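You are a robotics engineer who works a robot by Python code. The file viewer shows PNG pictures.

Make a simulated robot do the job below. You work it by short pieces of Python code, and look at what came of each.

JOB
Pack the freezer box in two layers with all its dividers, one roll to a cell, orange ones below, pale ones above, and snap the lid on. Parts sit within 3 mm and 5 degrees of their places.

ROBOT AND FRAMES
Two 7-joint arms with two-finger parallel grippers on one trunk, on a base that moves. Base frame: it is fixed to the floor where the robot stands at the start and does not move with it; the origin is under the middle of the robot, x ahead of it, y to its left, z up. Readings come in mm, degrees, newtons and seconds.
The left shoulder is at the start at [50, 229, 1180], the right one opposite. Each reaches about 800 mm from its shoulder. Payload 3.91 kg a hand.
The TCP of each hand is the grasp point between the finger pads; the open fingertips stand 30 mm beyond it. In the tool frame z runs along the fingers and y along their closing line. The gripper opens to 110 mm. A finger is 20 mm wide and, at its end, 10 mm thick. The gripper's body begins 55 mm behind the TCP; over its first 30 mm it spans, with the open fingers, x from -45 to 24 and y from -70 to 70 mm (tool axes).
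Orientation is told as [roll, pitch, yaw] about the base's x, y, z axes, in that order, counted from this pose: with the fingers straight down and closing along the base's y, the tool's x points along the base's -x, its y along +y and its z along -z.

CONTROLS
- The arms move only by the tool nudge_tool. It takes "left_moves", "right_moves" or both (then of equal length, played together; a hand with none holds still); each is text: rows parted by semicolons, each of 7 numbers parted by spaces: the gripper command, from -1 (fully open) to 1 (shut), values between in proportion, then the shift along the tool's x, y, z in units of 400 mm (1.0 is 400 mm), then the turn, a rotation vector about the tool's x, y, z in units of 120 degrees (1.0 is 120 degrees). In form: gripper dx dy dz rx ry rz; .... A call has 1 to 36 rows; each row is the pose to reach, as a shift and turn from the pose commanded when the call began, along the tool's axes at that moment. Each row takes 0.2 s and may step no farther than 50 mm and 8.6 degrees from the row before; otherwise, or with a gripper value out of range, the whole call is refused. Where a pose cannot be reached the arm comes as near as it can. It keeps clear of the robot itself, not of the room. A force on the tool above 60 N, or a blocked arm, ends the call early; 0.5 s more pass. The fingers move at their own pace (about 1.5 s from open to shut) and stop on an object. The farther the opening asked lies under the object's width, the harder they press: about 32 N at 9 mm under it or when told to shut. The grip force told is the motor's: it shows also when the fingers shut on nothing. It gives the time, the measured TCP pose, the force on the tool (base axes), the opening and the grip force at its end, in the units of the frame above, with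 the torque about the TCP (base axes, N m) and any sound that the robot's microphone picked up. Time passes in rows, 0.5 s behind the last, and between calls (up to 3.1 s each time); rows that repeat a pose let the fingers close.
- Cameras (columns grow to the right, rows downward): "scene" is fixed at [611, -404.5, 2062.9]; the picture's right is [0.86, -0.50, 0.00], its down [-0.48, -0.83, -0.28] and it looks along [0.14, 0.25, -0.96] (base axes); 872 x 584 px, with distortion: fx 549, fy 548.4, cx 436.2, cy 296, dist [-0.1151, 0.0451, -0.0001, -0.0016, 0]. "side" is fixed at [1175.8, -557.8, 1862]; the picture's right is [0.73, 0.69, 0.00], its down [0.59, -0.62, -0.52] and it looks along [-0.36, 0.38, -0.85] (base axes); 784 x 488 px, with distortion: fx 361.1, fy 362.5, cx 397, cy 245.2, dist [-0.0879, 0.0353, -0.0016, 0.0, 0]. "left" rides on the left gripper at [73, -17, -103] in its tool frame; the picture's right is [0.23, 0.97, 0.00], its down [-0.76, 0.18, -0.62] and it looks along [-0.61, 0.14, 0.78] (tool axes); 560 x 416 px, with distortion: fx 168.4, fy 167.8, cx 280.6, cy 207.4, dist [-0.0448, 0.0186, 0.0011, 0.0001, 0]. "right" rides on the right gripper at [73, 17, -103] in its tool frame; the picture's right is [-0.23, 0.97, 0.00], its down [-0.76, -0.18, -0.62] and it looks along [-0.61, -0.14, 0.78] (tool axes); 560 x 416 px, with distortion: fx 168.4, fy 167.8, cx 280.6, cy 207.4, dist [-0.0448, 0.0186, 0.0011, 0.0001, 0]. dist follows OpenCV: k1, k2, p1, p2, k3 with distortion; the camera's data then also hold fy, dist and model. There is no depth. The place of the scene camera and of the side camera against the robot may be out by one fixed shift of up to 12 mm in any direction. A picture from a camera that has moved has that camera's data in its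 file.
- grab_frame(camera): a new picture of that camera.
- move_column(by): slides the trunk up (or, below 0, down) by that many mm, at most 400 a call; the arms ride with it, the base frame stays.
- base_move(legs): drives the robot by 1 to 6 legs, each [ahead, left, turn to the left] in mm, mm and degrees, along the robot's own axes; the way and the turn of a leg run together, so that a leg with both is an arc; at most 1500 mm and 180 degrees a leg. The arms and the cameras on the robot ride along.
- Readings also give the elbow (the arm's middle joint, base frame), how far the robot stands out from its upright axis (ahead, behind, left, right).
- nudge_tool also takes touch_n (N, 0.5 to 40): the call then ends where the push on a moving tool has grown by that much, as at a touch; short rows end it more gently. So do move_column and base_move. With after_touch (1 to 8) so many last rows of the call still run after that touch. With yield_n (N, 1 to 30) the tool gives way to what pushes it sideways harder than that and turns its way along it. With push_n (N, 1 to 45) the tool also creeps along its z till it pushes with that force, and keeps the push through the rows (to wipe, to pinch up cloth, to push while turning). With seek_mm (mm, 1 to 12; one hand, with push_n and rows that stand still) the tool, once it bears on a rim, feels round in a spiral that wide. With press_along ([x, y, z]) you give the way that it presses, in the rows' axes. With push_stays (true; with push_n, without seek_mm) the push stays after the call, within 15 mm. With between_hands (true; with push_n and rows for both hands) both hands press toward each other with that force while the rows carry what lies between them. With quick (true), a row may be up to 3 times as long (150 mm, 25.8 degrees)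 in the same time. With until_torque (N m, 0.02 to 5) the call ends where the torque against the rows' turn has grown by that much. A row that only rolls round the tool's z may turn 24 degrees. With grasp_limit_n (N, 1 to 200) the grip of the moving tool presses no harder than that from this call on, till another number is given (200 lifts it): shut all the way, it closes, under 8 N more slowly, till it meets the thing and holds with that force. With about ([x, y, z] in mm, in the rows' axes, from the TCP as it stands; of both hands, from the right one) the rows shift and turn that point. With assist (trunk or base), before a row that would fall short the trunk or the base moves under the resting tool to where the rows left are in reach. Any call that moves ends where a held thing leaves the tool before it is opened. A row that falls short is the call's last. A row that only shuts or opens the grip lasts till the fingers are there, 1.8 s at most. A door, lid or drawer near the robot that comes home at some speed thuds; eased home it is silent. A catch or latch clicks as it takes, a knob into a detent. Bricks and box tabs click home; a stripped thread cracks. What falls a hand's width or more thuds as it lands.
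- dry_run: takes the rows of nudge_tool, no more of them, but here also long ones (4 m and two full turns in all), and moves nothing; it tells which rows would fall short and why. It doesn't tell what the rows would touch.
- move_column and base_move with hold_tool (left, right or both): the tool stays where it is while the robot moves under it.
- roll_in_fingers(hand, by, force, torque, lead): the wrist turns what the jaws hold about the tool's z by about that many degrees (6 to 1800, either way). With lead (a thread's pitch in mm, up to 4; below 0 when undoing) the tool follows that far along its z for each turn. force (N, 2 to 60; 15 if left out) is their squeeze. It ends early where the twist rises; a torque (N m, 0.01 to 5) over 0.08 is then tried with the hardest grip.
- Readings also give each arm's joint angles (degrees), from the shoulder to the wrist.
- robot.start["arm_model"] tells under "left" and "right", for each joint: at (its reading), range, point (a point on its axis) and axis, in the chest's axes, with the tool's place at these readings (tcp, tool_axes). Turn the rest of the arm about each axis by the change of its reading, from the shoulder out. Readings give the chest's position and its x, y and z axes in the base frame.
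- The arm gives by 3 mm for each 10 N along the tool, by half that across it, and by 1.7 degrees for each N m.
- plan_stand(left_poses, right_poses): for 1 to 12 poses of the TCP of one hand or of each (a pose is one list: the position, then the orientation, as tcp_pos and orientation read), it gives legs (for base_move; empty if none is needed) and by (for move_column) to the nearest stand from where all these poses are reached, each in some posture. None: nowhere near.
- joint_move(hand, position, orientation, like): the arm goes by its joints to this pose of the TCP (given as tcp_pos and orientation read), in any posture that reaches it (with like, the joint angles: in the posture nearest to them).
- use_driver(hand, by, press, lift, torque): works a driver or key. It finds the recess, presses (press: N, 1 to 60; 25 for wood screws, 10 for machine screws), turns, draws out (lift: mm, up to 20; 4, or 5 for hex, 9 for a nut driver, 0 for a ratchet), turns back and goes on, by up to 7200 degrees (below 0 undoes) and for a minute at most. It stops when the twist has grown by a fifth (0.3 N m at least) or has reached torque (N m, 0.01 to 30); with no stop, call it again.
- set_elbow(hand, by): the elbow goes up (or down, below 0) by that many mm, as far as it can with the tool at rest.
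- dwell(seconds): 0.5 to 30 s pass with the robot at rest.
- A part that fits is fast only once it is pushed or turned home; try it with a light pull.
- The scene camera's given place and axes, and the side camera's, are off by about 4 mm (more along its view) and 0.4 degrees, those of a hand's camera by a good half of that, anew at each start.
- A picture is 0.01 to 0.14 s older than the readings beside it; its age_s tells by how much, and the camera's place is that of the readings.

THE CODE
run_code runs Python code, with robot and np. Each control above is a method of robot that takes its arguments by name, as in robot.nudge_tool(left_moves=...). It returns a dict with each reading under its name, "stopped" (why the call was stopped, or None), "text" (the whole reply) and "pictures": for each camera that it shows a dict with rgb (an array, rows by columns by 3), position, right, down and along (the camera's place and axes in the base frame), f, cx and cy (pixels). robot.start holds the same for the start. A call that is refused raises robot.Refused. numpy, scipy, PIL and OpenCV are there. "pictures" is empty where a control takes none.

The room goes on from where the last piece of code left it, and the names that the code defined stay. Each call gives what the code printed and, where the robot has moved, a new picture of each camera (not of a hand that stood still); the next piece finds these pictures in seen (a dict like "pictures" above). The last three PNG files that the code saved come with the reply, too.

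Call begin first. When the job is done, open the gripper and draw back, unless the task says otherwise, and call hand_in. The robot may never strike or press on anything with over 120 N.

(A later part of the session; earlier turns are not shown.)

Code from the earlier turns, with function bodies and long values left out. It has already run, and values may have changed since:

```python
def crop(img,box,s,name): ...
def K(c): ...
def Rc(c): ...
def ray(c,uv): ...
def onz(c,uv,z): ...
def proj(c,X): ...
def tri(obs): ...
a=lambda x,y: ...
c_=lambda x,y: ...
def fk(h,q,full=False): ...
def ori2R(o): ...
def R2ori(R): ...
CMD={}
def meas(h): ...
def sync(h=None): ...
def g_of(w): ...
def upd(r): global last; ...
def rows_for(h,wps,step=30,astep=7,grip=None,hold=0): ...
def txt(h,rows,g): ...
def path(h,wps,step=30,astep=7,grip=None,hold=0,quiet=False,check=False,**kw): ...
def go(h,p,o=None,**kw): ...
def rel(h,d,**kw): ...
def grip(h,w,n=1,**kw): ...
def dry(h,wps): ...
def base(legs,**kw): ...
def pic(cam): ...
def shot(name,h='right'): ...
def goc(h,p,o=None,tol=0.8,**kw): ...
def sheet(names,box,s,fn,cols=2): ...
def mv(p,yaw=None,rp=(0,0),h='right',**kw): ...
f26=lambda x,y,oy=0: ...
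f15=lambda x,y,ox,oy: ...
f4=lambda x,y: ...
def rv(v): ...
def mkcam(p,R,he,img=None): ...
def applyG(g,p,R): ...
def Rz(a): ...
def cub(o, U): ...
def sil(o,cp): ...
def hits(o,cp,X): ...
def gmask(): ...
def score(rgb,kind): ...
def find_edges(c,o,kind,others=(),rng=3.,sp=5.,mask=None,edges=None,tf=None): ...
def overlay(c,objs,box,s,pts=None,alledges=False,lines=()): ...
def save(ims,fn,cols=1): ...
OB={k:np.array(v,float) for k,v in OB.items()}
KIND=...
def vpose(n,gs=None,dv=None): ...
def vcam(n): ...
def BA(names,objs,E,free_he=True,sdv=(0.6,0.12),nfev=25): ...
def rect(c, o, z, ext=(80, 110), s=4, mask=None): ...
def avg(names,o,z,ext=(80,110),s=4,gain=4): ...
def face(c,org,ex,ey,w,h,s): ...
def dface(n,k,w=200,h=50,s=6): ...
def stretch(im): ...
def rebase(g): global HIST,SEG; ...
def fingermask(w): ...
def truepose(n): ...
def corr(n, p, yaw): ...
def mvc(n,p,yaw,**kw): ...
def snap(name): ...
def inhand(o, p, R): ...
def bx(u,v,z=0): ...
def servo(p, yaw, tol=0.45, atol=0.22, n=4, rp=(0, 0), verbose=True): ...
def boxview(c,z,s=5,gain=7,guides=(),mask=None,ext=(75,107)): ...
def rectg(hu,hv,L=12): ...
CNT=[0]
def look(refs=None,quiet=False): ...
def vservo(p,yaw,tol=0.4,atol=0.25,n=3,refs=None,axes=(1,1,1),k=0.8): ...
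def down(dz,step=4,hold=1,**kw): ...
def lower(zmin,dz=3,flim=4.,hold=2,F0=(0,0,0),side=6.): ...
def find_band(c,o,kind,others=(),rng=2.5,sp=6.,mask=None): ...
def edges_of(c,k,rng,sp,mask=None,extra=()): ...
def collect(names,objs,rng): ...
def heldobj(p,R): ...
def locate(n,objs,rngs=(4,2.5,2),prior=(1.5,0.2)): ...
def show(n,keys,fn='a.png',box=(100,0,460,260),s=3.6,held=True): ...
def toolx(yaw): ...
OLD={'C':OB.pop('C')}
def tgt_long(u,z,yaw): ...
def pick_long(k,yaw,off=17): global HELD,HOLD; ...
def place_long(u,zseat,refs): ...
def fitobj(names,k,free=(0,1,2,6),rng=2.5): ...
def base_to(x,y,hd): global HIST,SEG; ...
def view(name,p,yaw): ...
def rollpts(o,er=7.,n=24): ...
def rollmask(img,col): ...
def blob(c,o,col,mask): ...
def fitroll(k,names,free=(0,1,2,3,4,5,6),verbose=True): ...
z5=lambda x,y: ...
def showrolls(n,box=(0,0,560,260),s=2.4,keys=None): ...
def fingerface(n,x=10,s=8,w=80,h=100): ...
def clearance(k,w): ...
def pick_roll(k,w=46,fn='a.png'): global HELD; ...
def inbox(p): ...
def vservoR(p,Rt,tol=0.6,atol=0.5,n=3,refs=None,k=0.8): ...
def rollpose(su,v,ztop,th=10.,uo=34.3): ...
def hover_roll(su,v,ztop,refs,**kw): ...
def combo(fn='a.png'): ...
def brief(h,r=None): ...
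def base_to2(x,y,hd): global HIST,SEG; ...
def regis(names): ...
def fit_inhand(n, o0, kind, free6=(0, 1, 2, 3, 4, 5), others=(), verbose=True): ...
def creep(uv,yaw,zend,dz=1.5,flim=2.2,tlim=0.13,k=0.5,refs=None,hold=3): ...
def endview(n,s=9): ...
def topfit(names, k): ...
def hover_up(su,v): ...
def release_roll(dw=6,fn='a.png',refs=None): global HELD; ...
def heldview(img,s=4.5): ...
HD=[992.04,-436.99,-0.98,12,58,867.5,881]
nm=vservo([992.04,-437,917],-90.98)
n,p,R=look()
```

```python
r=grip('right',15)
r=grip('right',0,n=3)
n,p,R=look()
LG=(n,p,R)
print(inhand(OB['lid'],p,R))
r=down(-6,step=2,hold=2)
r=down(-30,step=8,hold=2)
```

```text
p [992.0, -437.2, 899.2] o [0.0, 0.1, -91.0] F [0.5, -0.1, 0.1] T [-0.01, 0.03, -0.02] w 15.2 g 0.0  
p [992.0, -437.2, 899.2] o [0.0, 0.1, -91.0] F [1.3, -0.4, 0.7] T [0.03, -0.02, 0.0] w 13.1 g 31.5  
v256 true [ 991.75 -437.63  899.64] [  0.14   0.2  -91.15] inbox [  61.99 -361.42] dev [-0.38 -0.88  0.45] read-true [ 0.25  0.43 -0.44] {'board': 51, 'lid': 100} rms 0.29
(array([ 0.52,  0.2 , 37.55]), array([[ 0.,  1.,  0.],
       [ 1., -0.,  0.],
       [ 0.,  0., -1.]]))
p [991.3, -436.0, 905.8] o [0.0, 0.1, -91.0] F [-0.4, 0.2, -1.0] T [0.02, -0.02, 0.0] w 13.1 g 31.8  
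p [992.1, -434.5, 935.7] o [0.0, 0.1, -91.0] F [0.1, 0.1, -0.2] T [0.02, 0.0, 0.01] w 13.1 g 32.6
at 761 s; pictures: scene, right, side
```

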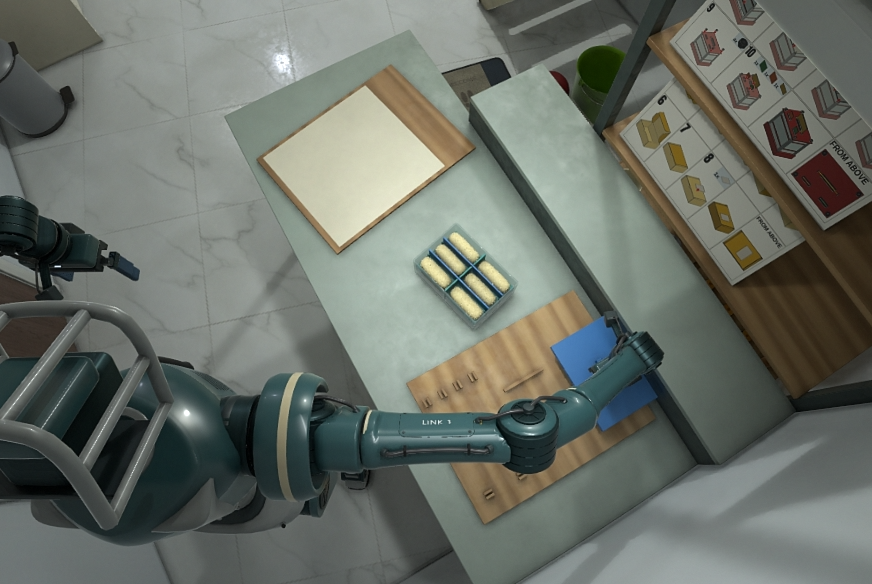

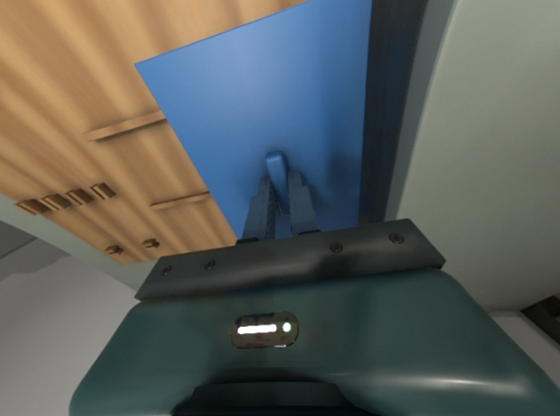

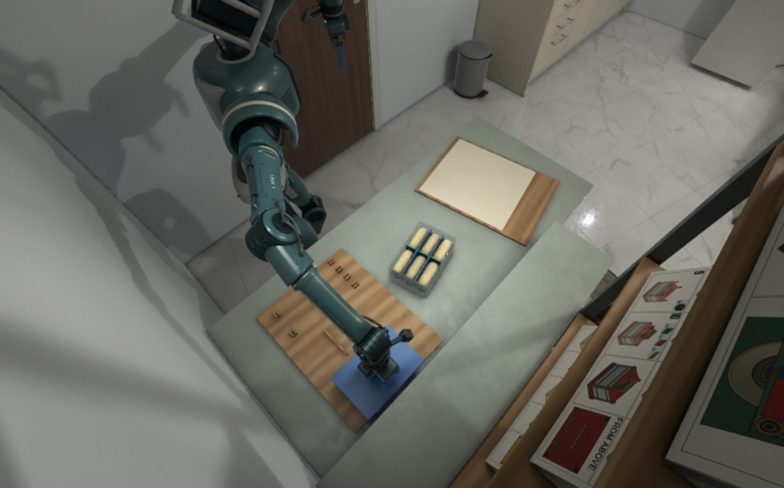

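```python
OLD['lid']=OB.pop('lid')
print(KIND)
r=go('right',CMD['right'][0]+[-15,0,70],step=15,hold=1)
r=mv([900,-300,1010],-84,step=18,hold=3)
CNT[0]+=1;n='v%d'%CNT[0];snap(n)
o0=[0,0,0,204.67,141.12,-37.55-5.35,-37.55+5.35]
x,cm,e=fit_inhand(n,o0,KIND.get('lid'))
save([overlay(cm,[o0],(100,0,460,300),3.0,pts=e[:,3:5])],'a.png')
```

```text
{'board': 'wood', 'plate': 'green', 'lid': 'blue', 'A': 'blue', 'B': 'blue', 'C': 'blue', 'D': 'blue', 'G': 'green', 'fin': 'green', 'box': 'boxc', 'floor': 'floor', 'rimin': 'rimin', 'L1': 'blue', 'L2': 'blue', 'tray': 'wood', 'U1': 'blue', 'U2': 'blue'}
p [977.3, -435.9, 1007.0] o [-0.2, 0.2, -91.0] F [0.7, 1.1, -0.8] T [0.01, -0.01, 0.01] w 13.1 g 32.1  
p [900.8, -299.9, 1010.7] o [-0.2, -0.1, -83.8] F [0.3, -0.4, -1.1] T [0.02, -0.02, 0.0] w 13.1 g 32.2  
in hand dev [-0.49 -0.36  0.25  0.85 -0.15  0.05] 129 0.39
at 765 s; pictures: scene, right, side, a.png
```

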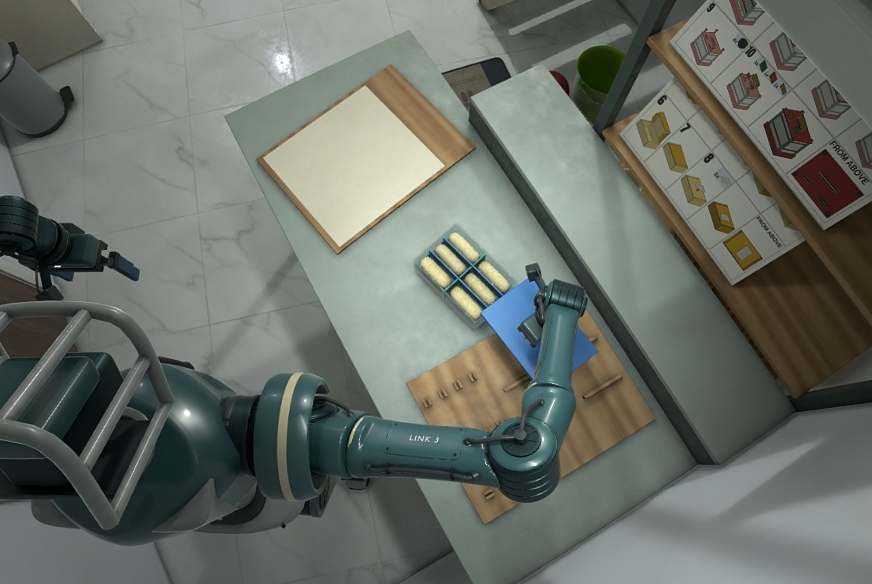

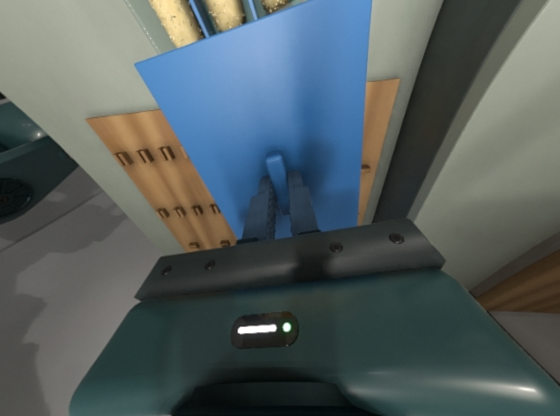

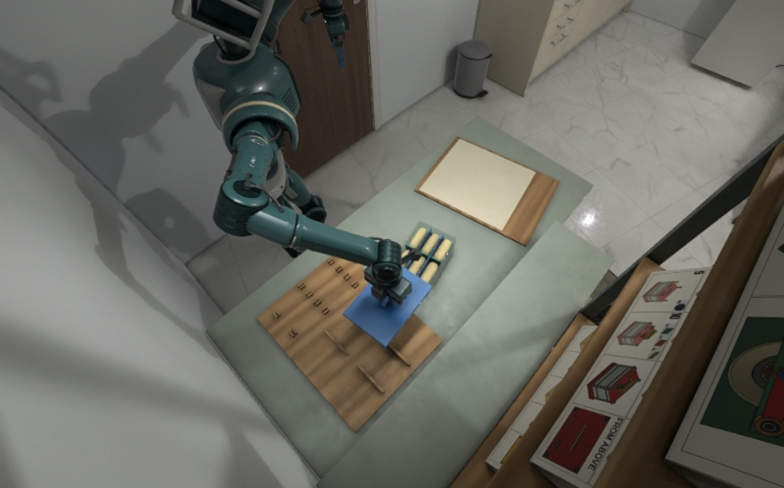

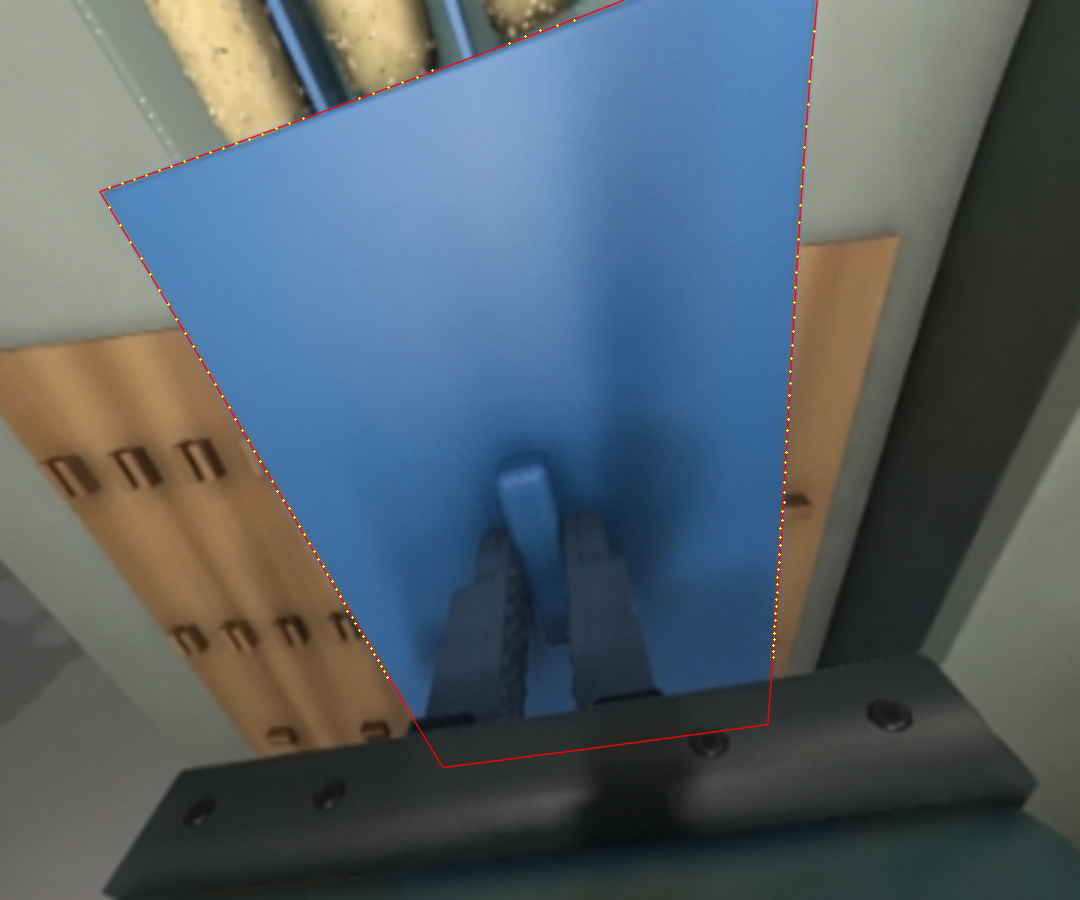

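```python
x0,_,_=fit_inhand(LG[0],o0,'blue')
HELD=[(np.array([0.5,-0.1,37.5]),(204.7,141.1,10.7)),(np.array([0.5,0,25.]),(60,14,14))]
r=mv(bx(0,-110,990),-77,step=12,hold=3)
n,p,R=look(['rimin','U1','U2','board','tray'])
show(n,['rimin','U1','U2','board','tray','box'],box=(0,0,560,300),s=2.4)
for refs in (['rimin'],['board'],['rimin','U1','U2']):
    locate(n,refs); pp,RR=vpose(n); print(refs,inbox(pp),R2ori(RR))
```

```text
in hand dev [-0.55  0.1   0.04  0.08 -0.26  0.2 ] 133 0.31
p [875.9, -206.9, 989.1] o [-0.1, -0.1, -77.4] F [0.3, 0.8, -0.6] T [0.03, 0.01, 0.01] w 13.1 g 32.3  
v258 true [ 875.58 -207.48  989.11] [ -0.01  -0.08 -77.35] inbox [   0.53 -111.04] dev [ 0.75 -0.89 -0.89] read-true [ 0.32  0.58 -0.01] {'rimin': 4, 'U2': 1, 'board': 109} rms 0.32
v258 dev [ 0.86 -0.14 -0.65 -0.09  0.05 -0.3 ] n {'rimin': 4} rms 0.5
['rimin'] [   0.81 -110.33  989.35] [ -0.07  -0.08 -77.3 ]
v258 dev [ 0.83 -0.86 -0.92 -0.09  0.   -0.35] n {'board': 110} rms 0.31
['board'] [   0.61 -111.03  989.08] [ -0.02  -0.09 -77.35]
v258 dev [ 0.94 -0.12 -0.54 -0.09  0.05 -0.3 ] n {'rimin': 4, 'U2': 1} rms 0.5
['rimin', 'U1', 'U2'] [   0.89 -110.33  989.46] [ -0.07  -0.07 -77.3 ]
at 767 s; pictures: scene, right, side, a.png
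```

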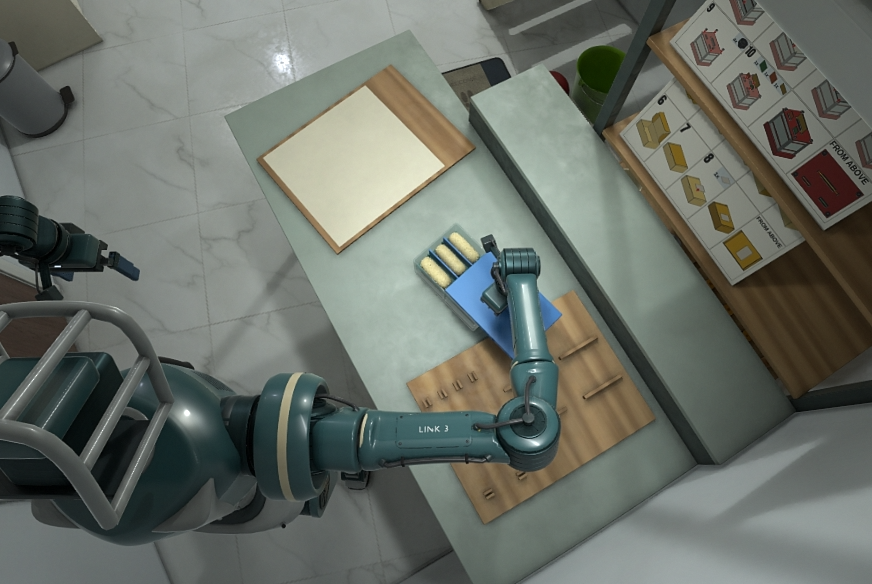

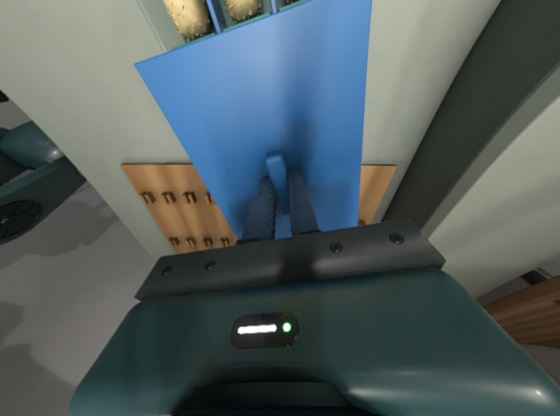

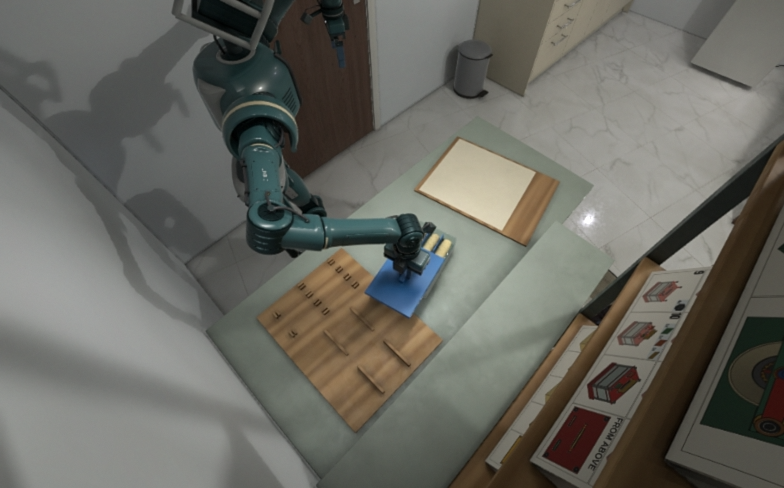

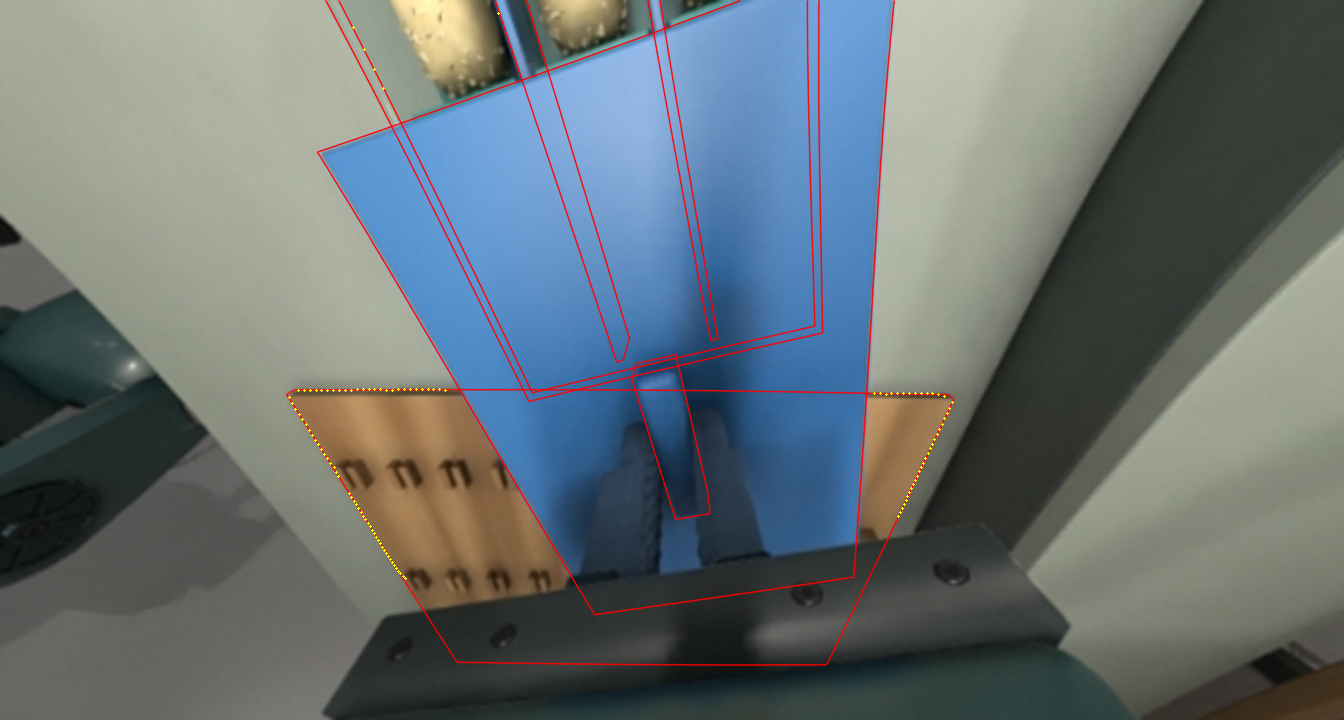

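```python
r=mv(bx(0,-0.5,985),-77,step=12,hold=1)
r=mv(bx(0,-0.5,973),-77,step=6,hold=3)
nm=vservo(bx(0,-0.5,973),-77.1,refs=['board','tray'])
show(nm,['rimin','board','tray'],box=(0,0,560,300),s=2.4)
x,cm,e=fit_inhand(nm,o0,'blue')
```

```text
p [851.5, -100.0, 985.3] o [0.0, 0.0, -76.9] F [0.6, 0.2, -1.3] T [0.0, -0.02, -0.02] w 13.1 g 31.9  
p [852.2, -97.9, 973.8] o [0.0, 0.0, -76.9] F [0.3, -0.3, -0.6] T [0.01, 0.02, -0.02] w 13.1 g 32.2  
vservo 3 v262 err [-0.15 -0.13 -0.13] [-0.09  0.01 -0.2 ] cmd-true [ 0.23 -0.39 -0.17] read-true [ 0.04  1.01 -0.77] F [0.2, 0.6, -1.8]
in hand dev [-0.52 -0.11 -0.15  0.53  0.    0.06] 136 0.26
at 773 s; pictures: scene, right, side, a.png
```

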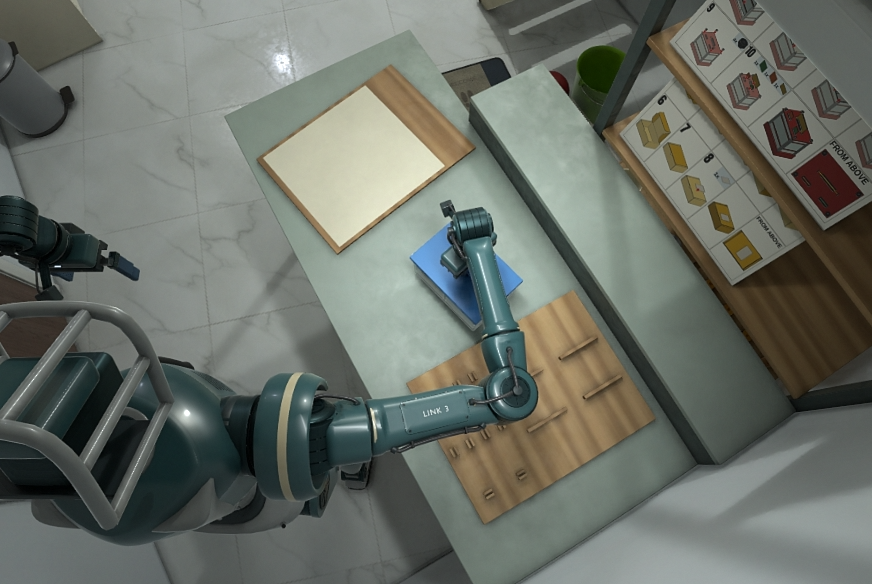

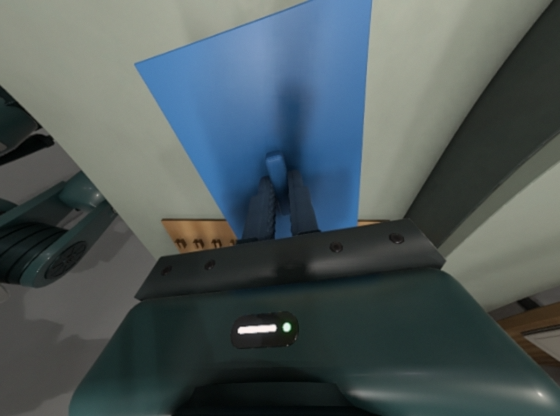

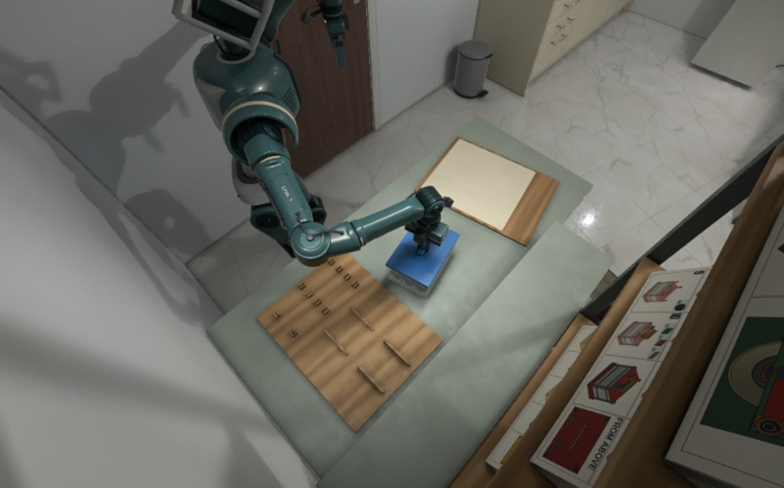

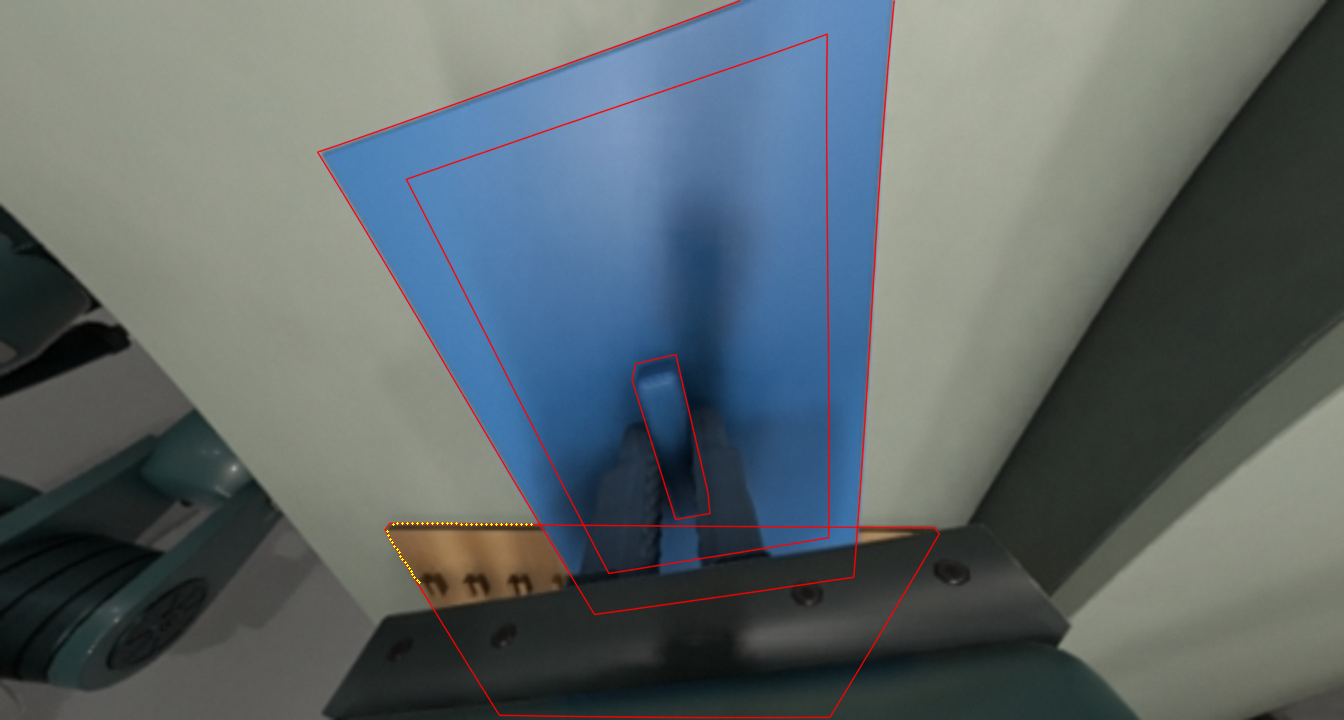

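```python
ok=creep((0,-0.5),-77.1,950,dz=1.5,flim=1.8,tlim=0.13,k=0.4,refs=['board'])
print(ok)
```

```text
cmdz 971.2 true [  1.12  -0.54 972.  ] [  0.06  -0.06 -76.93] Fbox [-0.77 -0.23 -0.2 ] Tbox [-0.01  0.   -0.05]  
cmdz 969.7 true [ -0.27  -1.03 970.34] [  0.05  -0.1  -76.9 ] Fbox [ 0.31  0.03 -0.6 ] Tbox [ 0.    0.01 -0.02]  
cmdz 968.2 true [ -0.11  -1.37 968.81] [  0.04  -0.09 -76.91] Fbox [ 0.85  0.11 -1.5 ] Tbox [-0.05  0.01 -0.01]  
cmdz 966.7 true [  0.05  -1.   967.75] [  0.06  -0.09 -76.92] Fbox [-0.28 -0.34 -1.1 ] Tbox [ 0.    0.   -0.02]  
cmdz 965.2 true [ -0.18  -0.53 965.75] [  0.07  -0.08 -76.9 ] Fbox [ 0.28  0.76 -1.2 ] Tbox [-0.01  0.02  0.  ]  
cmdz 963.7 true [ -0.29  -0.68 964.02] [  0.06  -0.07 -76.92] Fbox [ 0.17 -0.14 -0.6 ] Tbox [-0.01  0.02  0.04]  
cmdz 962.2 true [  0.43  -0.29 962.77] [  0.05  -0.09 -76.94] Fbox [-0.4  -0.42 -0.2 ] Tbox [-0.01  0.01  0.  ]  
cmdz 960.7 true [ -0.25  -0.8  960.62] [  0.03  -0.07 -76.92] Fbox [ 0.52  0.49 -1.1 ] Tbox [-0.   -0.02  0.02]  
cmdz 959.2 true [  0.2  -0.2 959.9] [  0.07  -0.08 -76.92] Fbox [ 0.34 -0.28 -0.8 ] Tbox [-0.02 -0.01  0.03]  
cmdz 957.7 true [  0.23  -0.34 958.36] [  0.04  -0.07 -76.93] Fbox [ 0.65  0.16 -1.1 ] Tbox [0.02 0.03 0.  ]  
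cmdz 956.2 true [ -0.38  -0.78 956.46] [  0.05  -0.06 -76.94] Fbox [ 0.05 -0.22 -0.4 ] Tbox [-0.01 -0.02  0.02]  
cmdz 954.7 true [ -0.2   -0.55 955.09] [  0.03  -0.09 -76.92] Fbox [ 0.03 -0.31 -0.9 ] Tbox [-0.02  0.   -0.02]  
cmdz 953.2 true [ -0.09  -0.29 953.98] [ -0.03   0.06 -76.85] Fbox [0.35 0.64 0.8 ] Tbox [-0.09 -0.08  0.  ]  
cmdz 951.7 true [ -0.25  -0.43 953.7 ] [ -0.05   0.06 -76.85] Fbox [-0.43 -0.52  4.  ] Tbox [ 0.13  0.01 -0.06]  
False
at 785 s; pictures: scene, right, side
```

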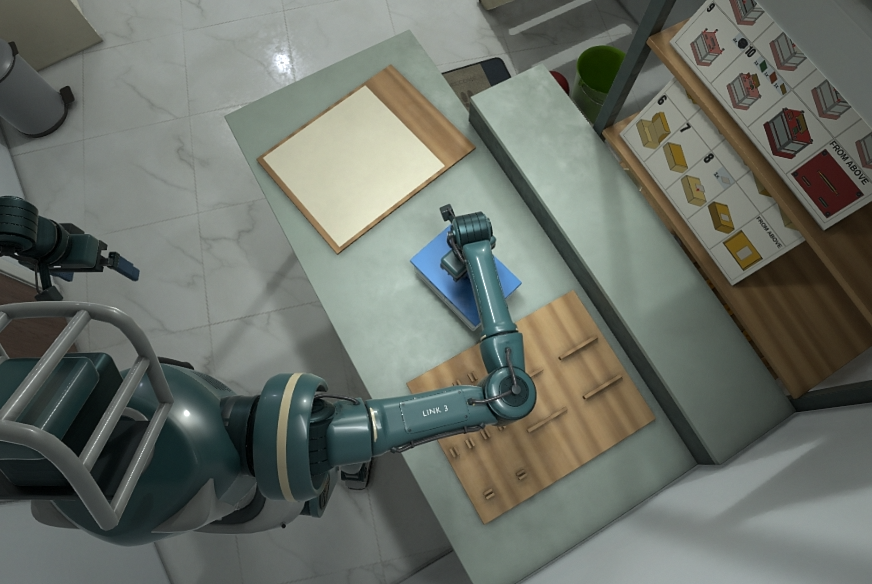

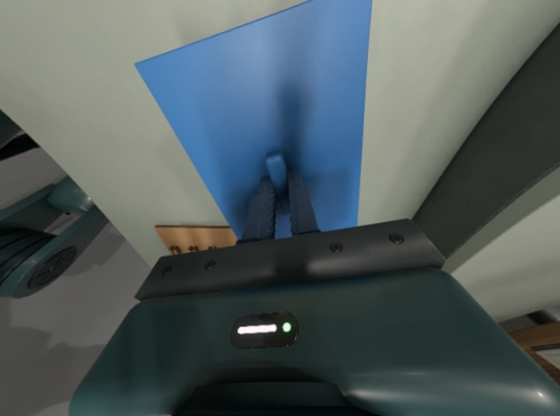

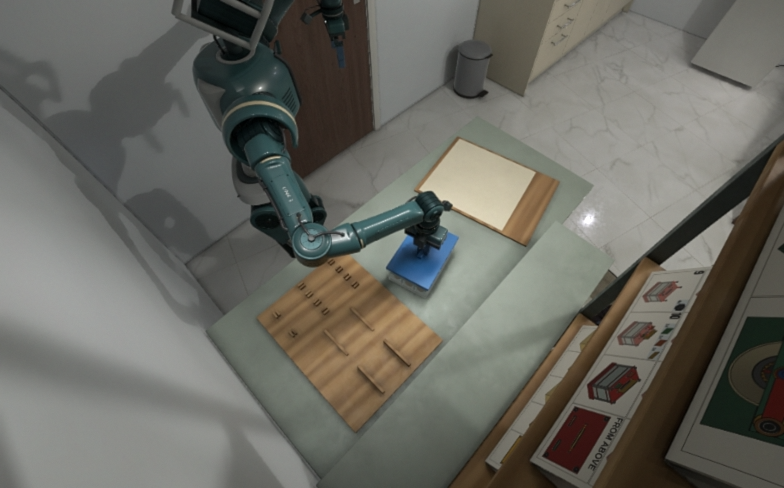

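```python
Q=Rz(OB['box'][2]).T
for i in range(9):
    r=down(1.2,step=1.2,hold=3,quiet=True)
    n,p,R=look(['board'],quiet=True);F=np.array(r['right_force']);T=np.array(r['right_wrist_torque'])
    snd=[l for l in r['text'].split('\n') if any(s in l.lower() for s in('sound','click','thud','snap','crack','heard'))]
    print('cmdz %.1f'%CMD['right'][0][2],'true',inbox(p),R2ori(R),'F',Q@F,'T',Q@T,r['stopped'] or '',snd or '')
    if snd or r['stopped'] or F[2]>32: break
print(r['text'])
x,cm,e=fit_inhand(n,o0,'blue')
```

```text
cmdz 950.5 true [ -0.39  -0.52 953.48] [ -0.06   0.05 -76.85] F [-0.31 -0.03  5.5 ] T [ 0.09 -0.04  0.04]  
cmdz 949.3 true [ -0.65  -0.63 953.42] [ -0.02   0.04 -76.85] F [-1.53 -1.29  8.1 ] T [ 0.1   0.04 -0.02]  
cmdz 948.1 true [ -0.78  -0.7  953.18] [ -0.03   0.03 -76.85] F [-0.8  -1.25 11.  ] T [0.01 0.1  0.06]  
!! short by [0.22 0.74 6.6 ]
cmdz 953.5 true [ -0.14   0.07 954.35] [  0.05   0.07 -76.8 ] F [-1.5 -1.6 14.3] T [-0.02  0.19 -0.01]  
cmdz 952.3 true [ -0.28  -0.   954.11] [  0.04   0.06 -76.8 ] F [-1.24 -0.94 15.1 ] T [-0.02  0.13  0.06]  
cmdz 951.1 true [ -0.04  -0.37 953.58] [ -0.01   0.13 -76.86] F [ 0.06  0.7  18.2 ] T [-0.06  0.21  0.06]  ['heard: snap']
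time: 790.7
left_tcp_pos: [250.5, 135.9, 1221.2]
left_orientation: [-0.3, 0.0, 59.7]
left_force: [0.6, -0.5, -0.3]
left_mean force: [0.48, 0.09, -0.08]
left_wrist_torque: [0.0, 0.02, 0.01]
left_width: 110.1
left_grip_force: 0.2
left_joint angles: [112.1, 47.9, -79.3, 125.0, -61.7, 102.7, -98.2]
left_elbow: [-21.3, 224.3, 1335.9]
right_tcp_pos: [850.2, -98.8, 953.5]
right_orientation: [0.0, 0.2, -76.9]
right_force: [-0.1, 0.7, 18.2]
right_mean force: [-0.01, 0.2, 17.98]
right_wrist_torque: [-0.11, 0.19, 0.06]
right_width: 13.1
right_grip_force: 32.1
right_joint angles: [29.6, 72.2, -34.8, 92.4, -105.6, 86.7, -31.0]
right_elbow: [740.0, -377.7, 1164.1]
right joints allow a turn about the tool's z of: [220.0, -140.0]
trunk travel left (down, up): [-468.0, 35.0]
robot x, y, heading: [234.9, -217.2, 59.7]
stands out: [503.0, 295.0, 511.0, 581.0]
chest position: [231.2, -215.4, 1248.9]
chest axes: [[0.5042, 0.8636, 0.0012], [-0.8636, 0.5042, -0.0015], [-0.0019, -0.0003, 1.0]]
heard: snap
stops so far: 1
in hand dev [-0.52 -0.12 -0.17  0.44  0.03  0.06] 136 0.23
at 791 s; pictures: scene, side
```

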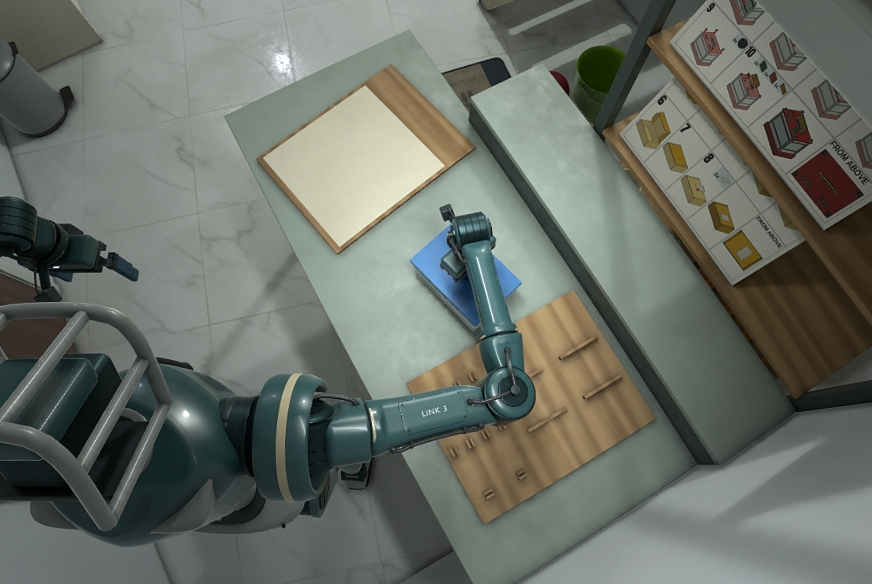

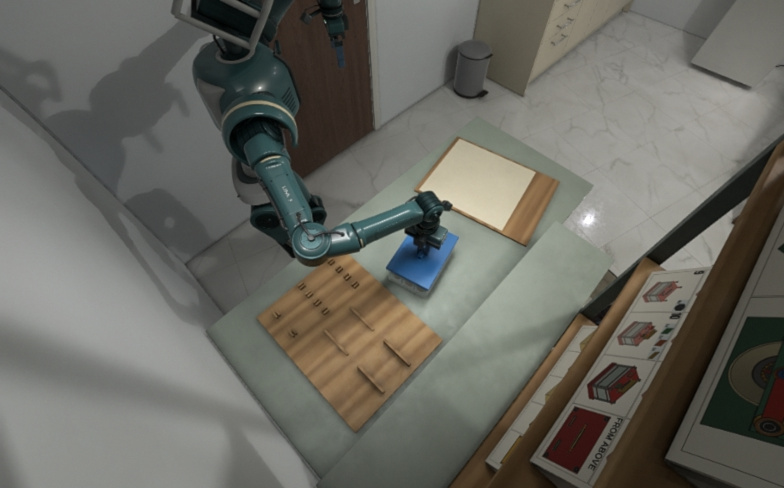

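```python
def stepz(dz,hold=3):
    r=down(dz,step=max(abs(dz),0.5),hold=hold,quiet=True)
    n,p,R=look(['board'],quiet=True);F=np.array(r.get('right_mean force',r['right_force']));T=np.array(r['right_wrist_torque'])
    snd=[l for l in r['text'].split('\n') if l.startswith('heard')]
    print('cmdz %.1f'%CMD['right'][0][2],'true',inbox(p),R2ori(R),'F',Q@F,'T',Q@T,r['stopped'] or '',snd or '')
    return F,snd,r,n
for i in range(4):
    F,snd,r,n=stepz(1.0)
    if F[2]>25 or r['stopped']: break
for i in range(12):
    F,snd,r,n=stepz(-1.5 if F[2]>5 else -0.8)
    if F[2]<-3.0 or r['stopped'] or snd: break
x,cm,e=fit_inhand(n,o0,'blue')
```

```text
cmdz 950.1 true [ -0.11  -0.41 953.31] [ -0.01   0.12 -76.86] F [-0.41  0.27 19.87] T [-0.15  0.17  0.03]  
cmdz 949.1 true [ -0.11  -0.53 953.01] [ -0.01   0.12 -76.86] F [-1.18 -0.37 21.41] T [-0.08  0.2   0.06]  
cmdz 948.1 true [ -0.37  -0.54 952.96] [  0.04   0.11 -76.87] F [-1.42 -0.62 23.5 ] T [-0.11  0.19  0.  ]  
!! short by [-0.1  0.1  6.4]
cmdz 953.5 true [  0.41  -0.26 953.86] [  0.12   0.17 -76.89] F [-1.23 -0.76 25.14] T [-0.08  0.26  0.02]  
cmdz 955.0 true [  0.61  -0.15 954.1 ] [  0.14   0.18 -76.88] F [-1.67 -0.4  23.26] T [-0.1   0.18  0.02]  
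cmdz 956.5 true [  0.76  -0.01 954.39] [  0.16   0.19 -76.89] F [-1.37 -0.15 19.15] T [-0.05  0.13  0.06]  
cmdz 958.0 true [  0.97   0.09 954.64] [  0.18   0.2  -76.88] F [-0.38  0.23 15.92] T [-0.    0.08 -0.02]  
cmdz 959.5 true [  1.64   0.48 955.44] [  0.2    0.23 -76.91] F [-1.18  1.4  14.64] T [-0.04  0.05 -0.03]  
!! short by [ 1.3 -0.4 -6. ]
cmdz 955.0 true [  1.38   0.21 954.81] [  0.12   0.21 -76.93] F [-1.12  1.65 10.7 ] T [-0.27 -0.06 -0.04]  
cmdz 956.5 true [  1.51   0.33 955.13] [  0.14   0.21 -76.94] F [-1.07  2.38  8.6 ] T [ 0.05 -0.04  0.  ]  
cmdz 958.0 true [  1.66   0.41 955.41] [  0.16   0.22 -76.94] F [-0.97  1.97  7.14] T [ 0.01 -0.02 -0.05]  
cmdz 959.5 true [  1.83   0.52 955.69] [  0.17   0.23 -76.93] F [2.5  2.74 3.12] T [-0.22 -0.07 -0.01]  
cmdz 960.3 true [  2.02   0.56 955.74] [  0.12   0.24 -76.93] F [-0.26  2.7   1.99] T [ 0.23 -0.01  0.08]  
!! short by [ 0.  -0.1 -6.1]
cmdz 955.0 true [  1.36   0.15 954.77] [  0.02   0.21 -76.93] F [1.58 2.28 0.43] T [ 0.05 -0.24 -0.07]  
cmdz 955.8 true [  1.41   0.24 954.96] [  0.03   0.21 -76.94] F [2.03 2.16 0.26] T [ 0.03 -0.02 -0.04]  
cmdz 956.6 true [  1.52   0.23 955.13] [  0.03   0.22 -76.93] F [ 2.64  2.69 -1.92] T [ 0.22 -0.2   0.03]  
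in hand dev [-0.51 -0.13 -0.14  0.47 -0.02  0.04] 136 0.23
at 805 s; pictures: scene, side
```

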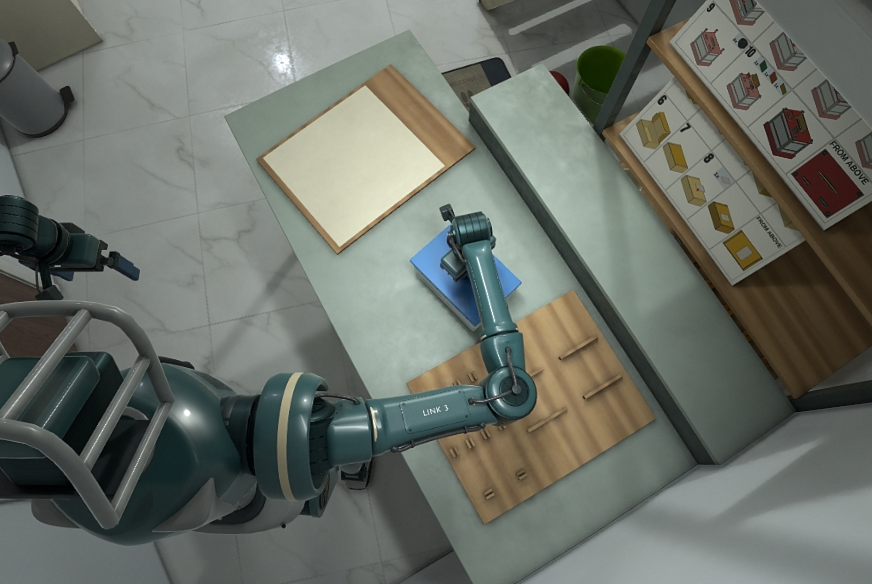

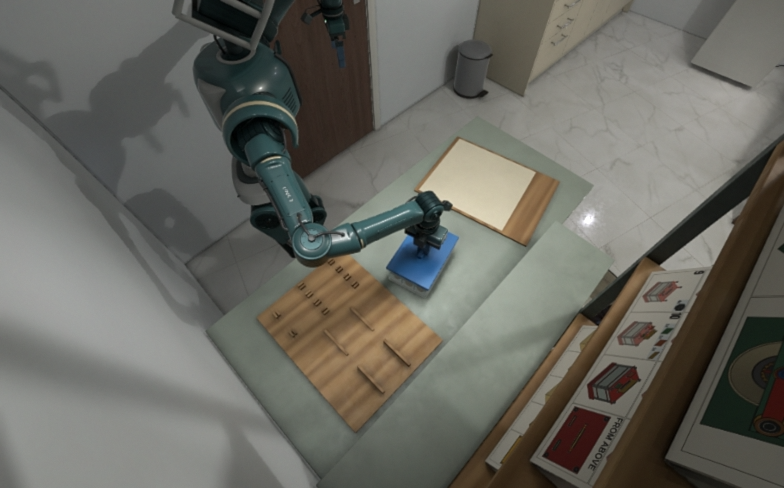

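```python
for i in range(3):
    F,snd,r,n=stepz(-0.7); print('   read',r['right_tcp_pos'])
    if F[2]<-3.3 or r['stopped'] or snd: break
r=upd(robot.dwell(seconds=1.0)); print(r['right_mean force'],r['right_tcp_pos'],[l for l in r['text'].split('\n') if l.startswith('heard')])
for i in range(5):
    F,snd,r,n=stepz(0.8); print('   read',r['right_tcp_pos'])
    if F[2]>-0.5 or r['stopped'] or snd: break
```

```text
cmdz 957.3 true [  1.73   0.26 955.11] [ -0.02   0.23 -76.92] F [ 2.41  2.66 -1.55] T [-0.01  0.08  0.03]  
   read [851.5, -99.3, 955.0]
cmdz 958.0 true [  1.71   0.37 955.34] [ -0.02   0.23 -76.92] F [ 2.28  2.95 -3.43] T [ 0.17 -0.25 -0.04]  
   read [851.5, -99.3, 955.0]
[1.97, 3.03, -3.37] [851.5, -99.3, 955.0] []
cmdz 957.2 true [  1.58   0.29 955.25] [ -0.04   0.22 -76.92] F [ 2.6   2.55 -3.73] T [ 0.1  -0.15 -0.05]  
   read [851.5, -99.3, 955.0]
cmdz 956.4 true [  1.49   0.22 955.1 ] [ -0.05   0.22 -76.92] F [ 2.5   2.77 -1.59] T [0.06 0.13 0.06]  
   read [851.5, -99.3, 955.0]
cmdz 955.6 true [  1.38   0.1  954.95] [ -0.06   0.21 -76.92] F [2.58 2.56 0.32] T [ 0.12  0.02 -0.04]  
   read [851.5, -99.4, 955.0]
at 811 s; pictures: scene, side
```

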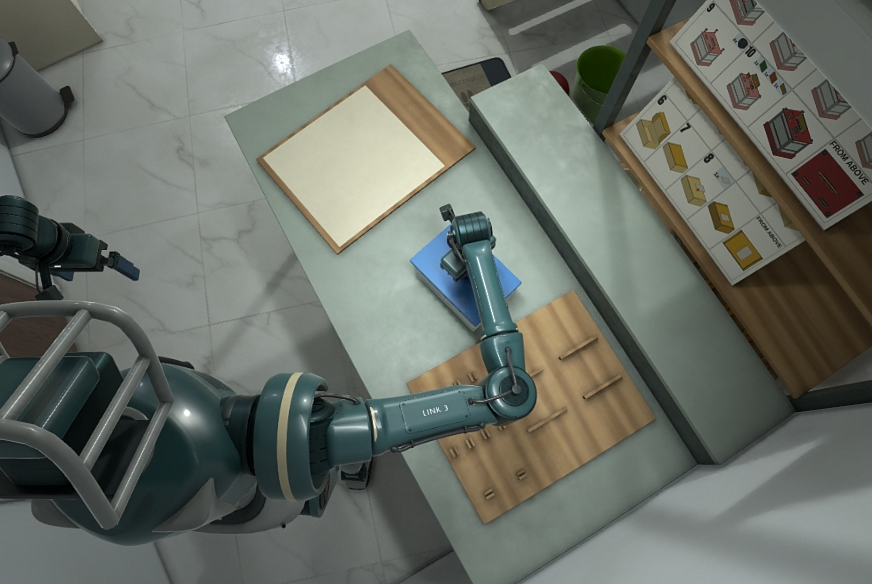

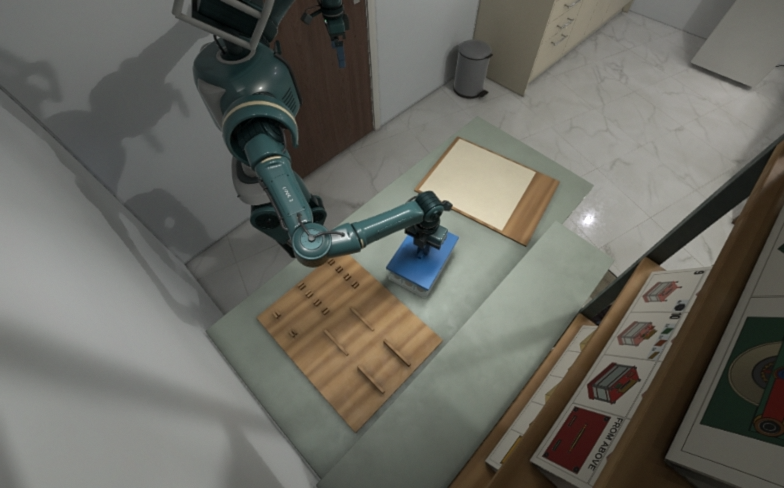

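```python
r=grip('right',40,n=2)
HELD=None
r=down(-25,step=6,hold=1)
r=down(-40,step=15,hold=2)
print([l for l in r['text'].split('\n') if l.startswith('heard')])
sync('right') if 'sync' in globals() else None
print(CMD['right'][0], meas('right')[0])
r=mv(bx(0,-40,1040),-77,grip=g_of(110),hold=3)
OB['lid']=np.array([850.1,-99.4,13.0,141.12,204.67,911.3,922.0])
n1,p,R=look(['board','tray'])
show(n1,['lid','board','tray'],box=(0,0,560,300),s=2.4)
```

```text
p [849.9, -99.4, 953.8] o [-0.1, 0.2, -76.9] F [0.4, 0.9, 0.1] T [-0.01, -0.01, -0.04] w 40.1 g 0.1  
p [850.7, -98.5, 979.4] o [-0.1, 0.2, -76.9] F [0.0, 0.5, -0.5] T [-0.02, 0.0, 0.01] w 40.1 g 0.0  
p [851.1, -98.8, 1019.6] o [-0.1, 0.2, -76.9] F [-0.5, 0.2, -0.2] T [0.01, -0.01, 0.04] w 40.1 g 0.0  
[]
[ 851.1  -98.8 1019.6] [ 851.1  -98.8 1019.6]
p [857.6, -138.0, 1041.1] o [0.1, -0.1, -77.4] F [0.5, 1.1, 0.3] T [0.01, -0.03, 0.02] w 110.0 g 0.1  
v305 true [ 858.19 -138.64 1040.95] [  0.1   -0.1  -77.35] inbox [ -0.93 -40.06] dev [-0.9  -0.27  0.95] read-true [-0.59  0.64  0.15] {'board': 59} rms 0.42
at 815 s; pictures: scene, right, side, a.png
```

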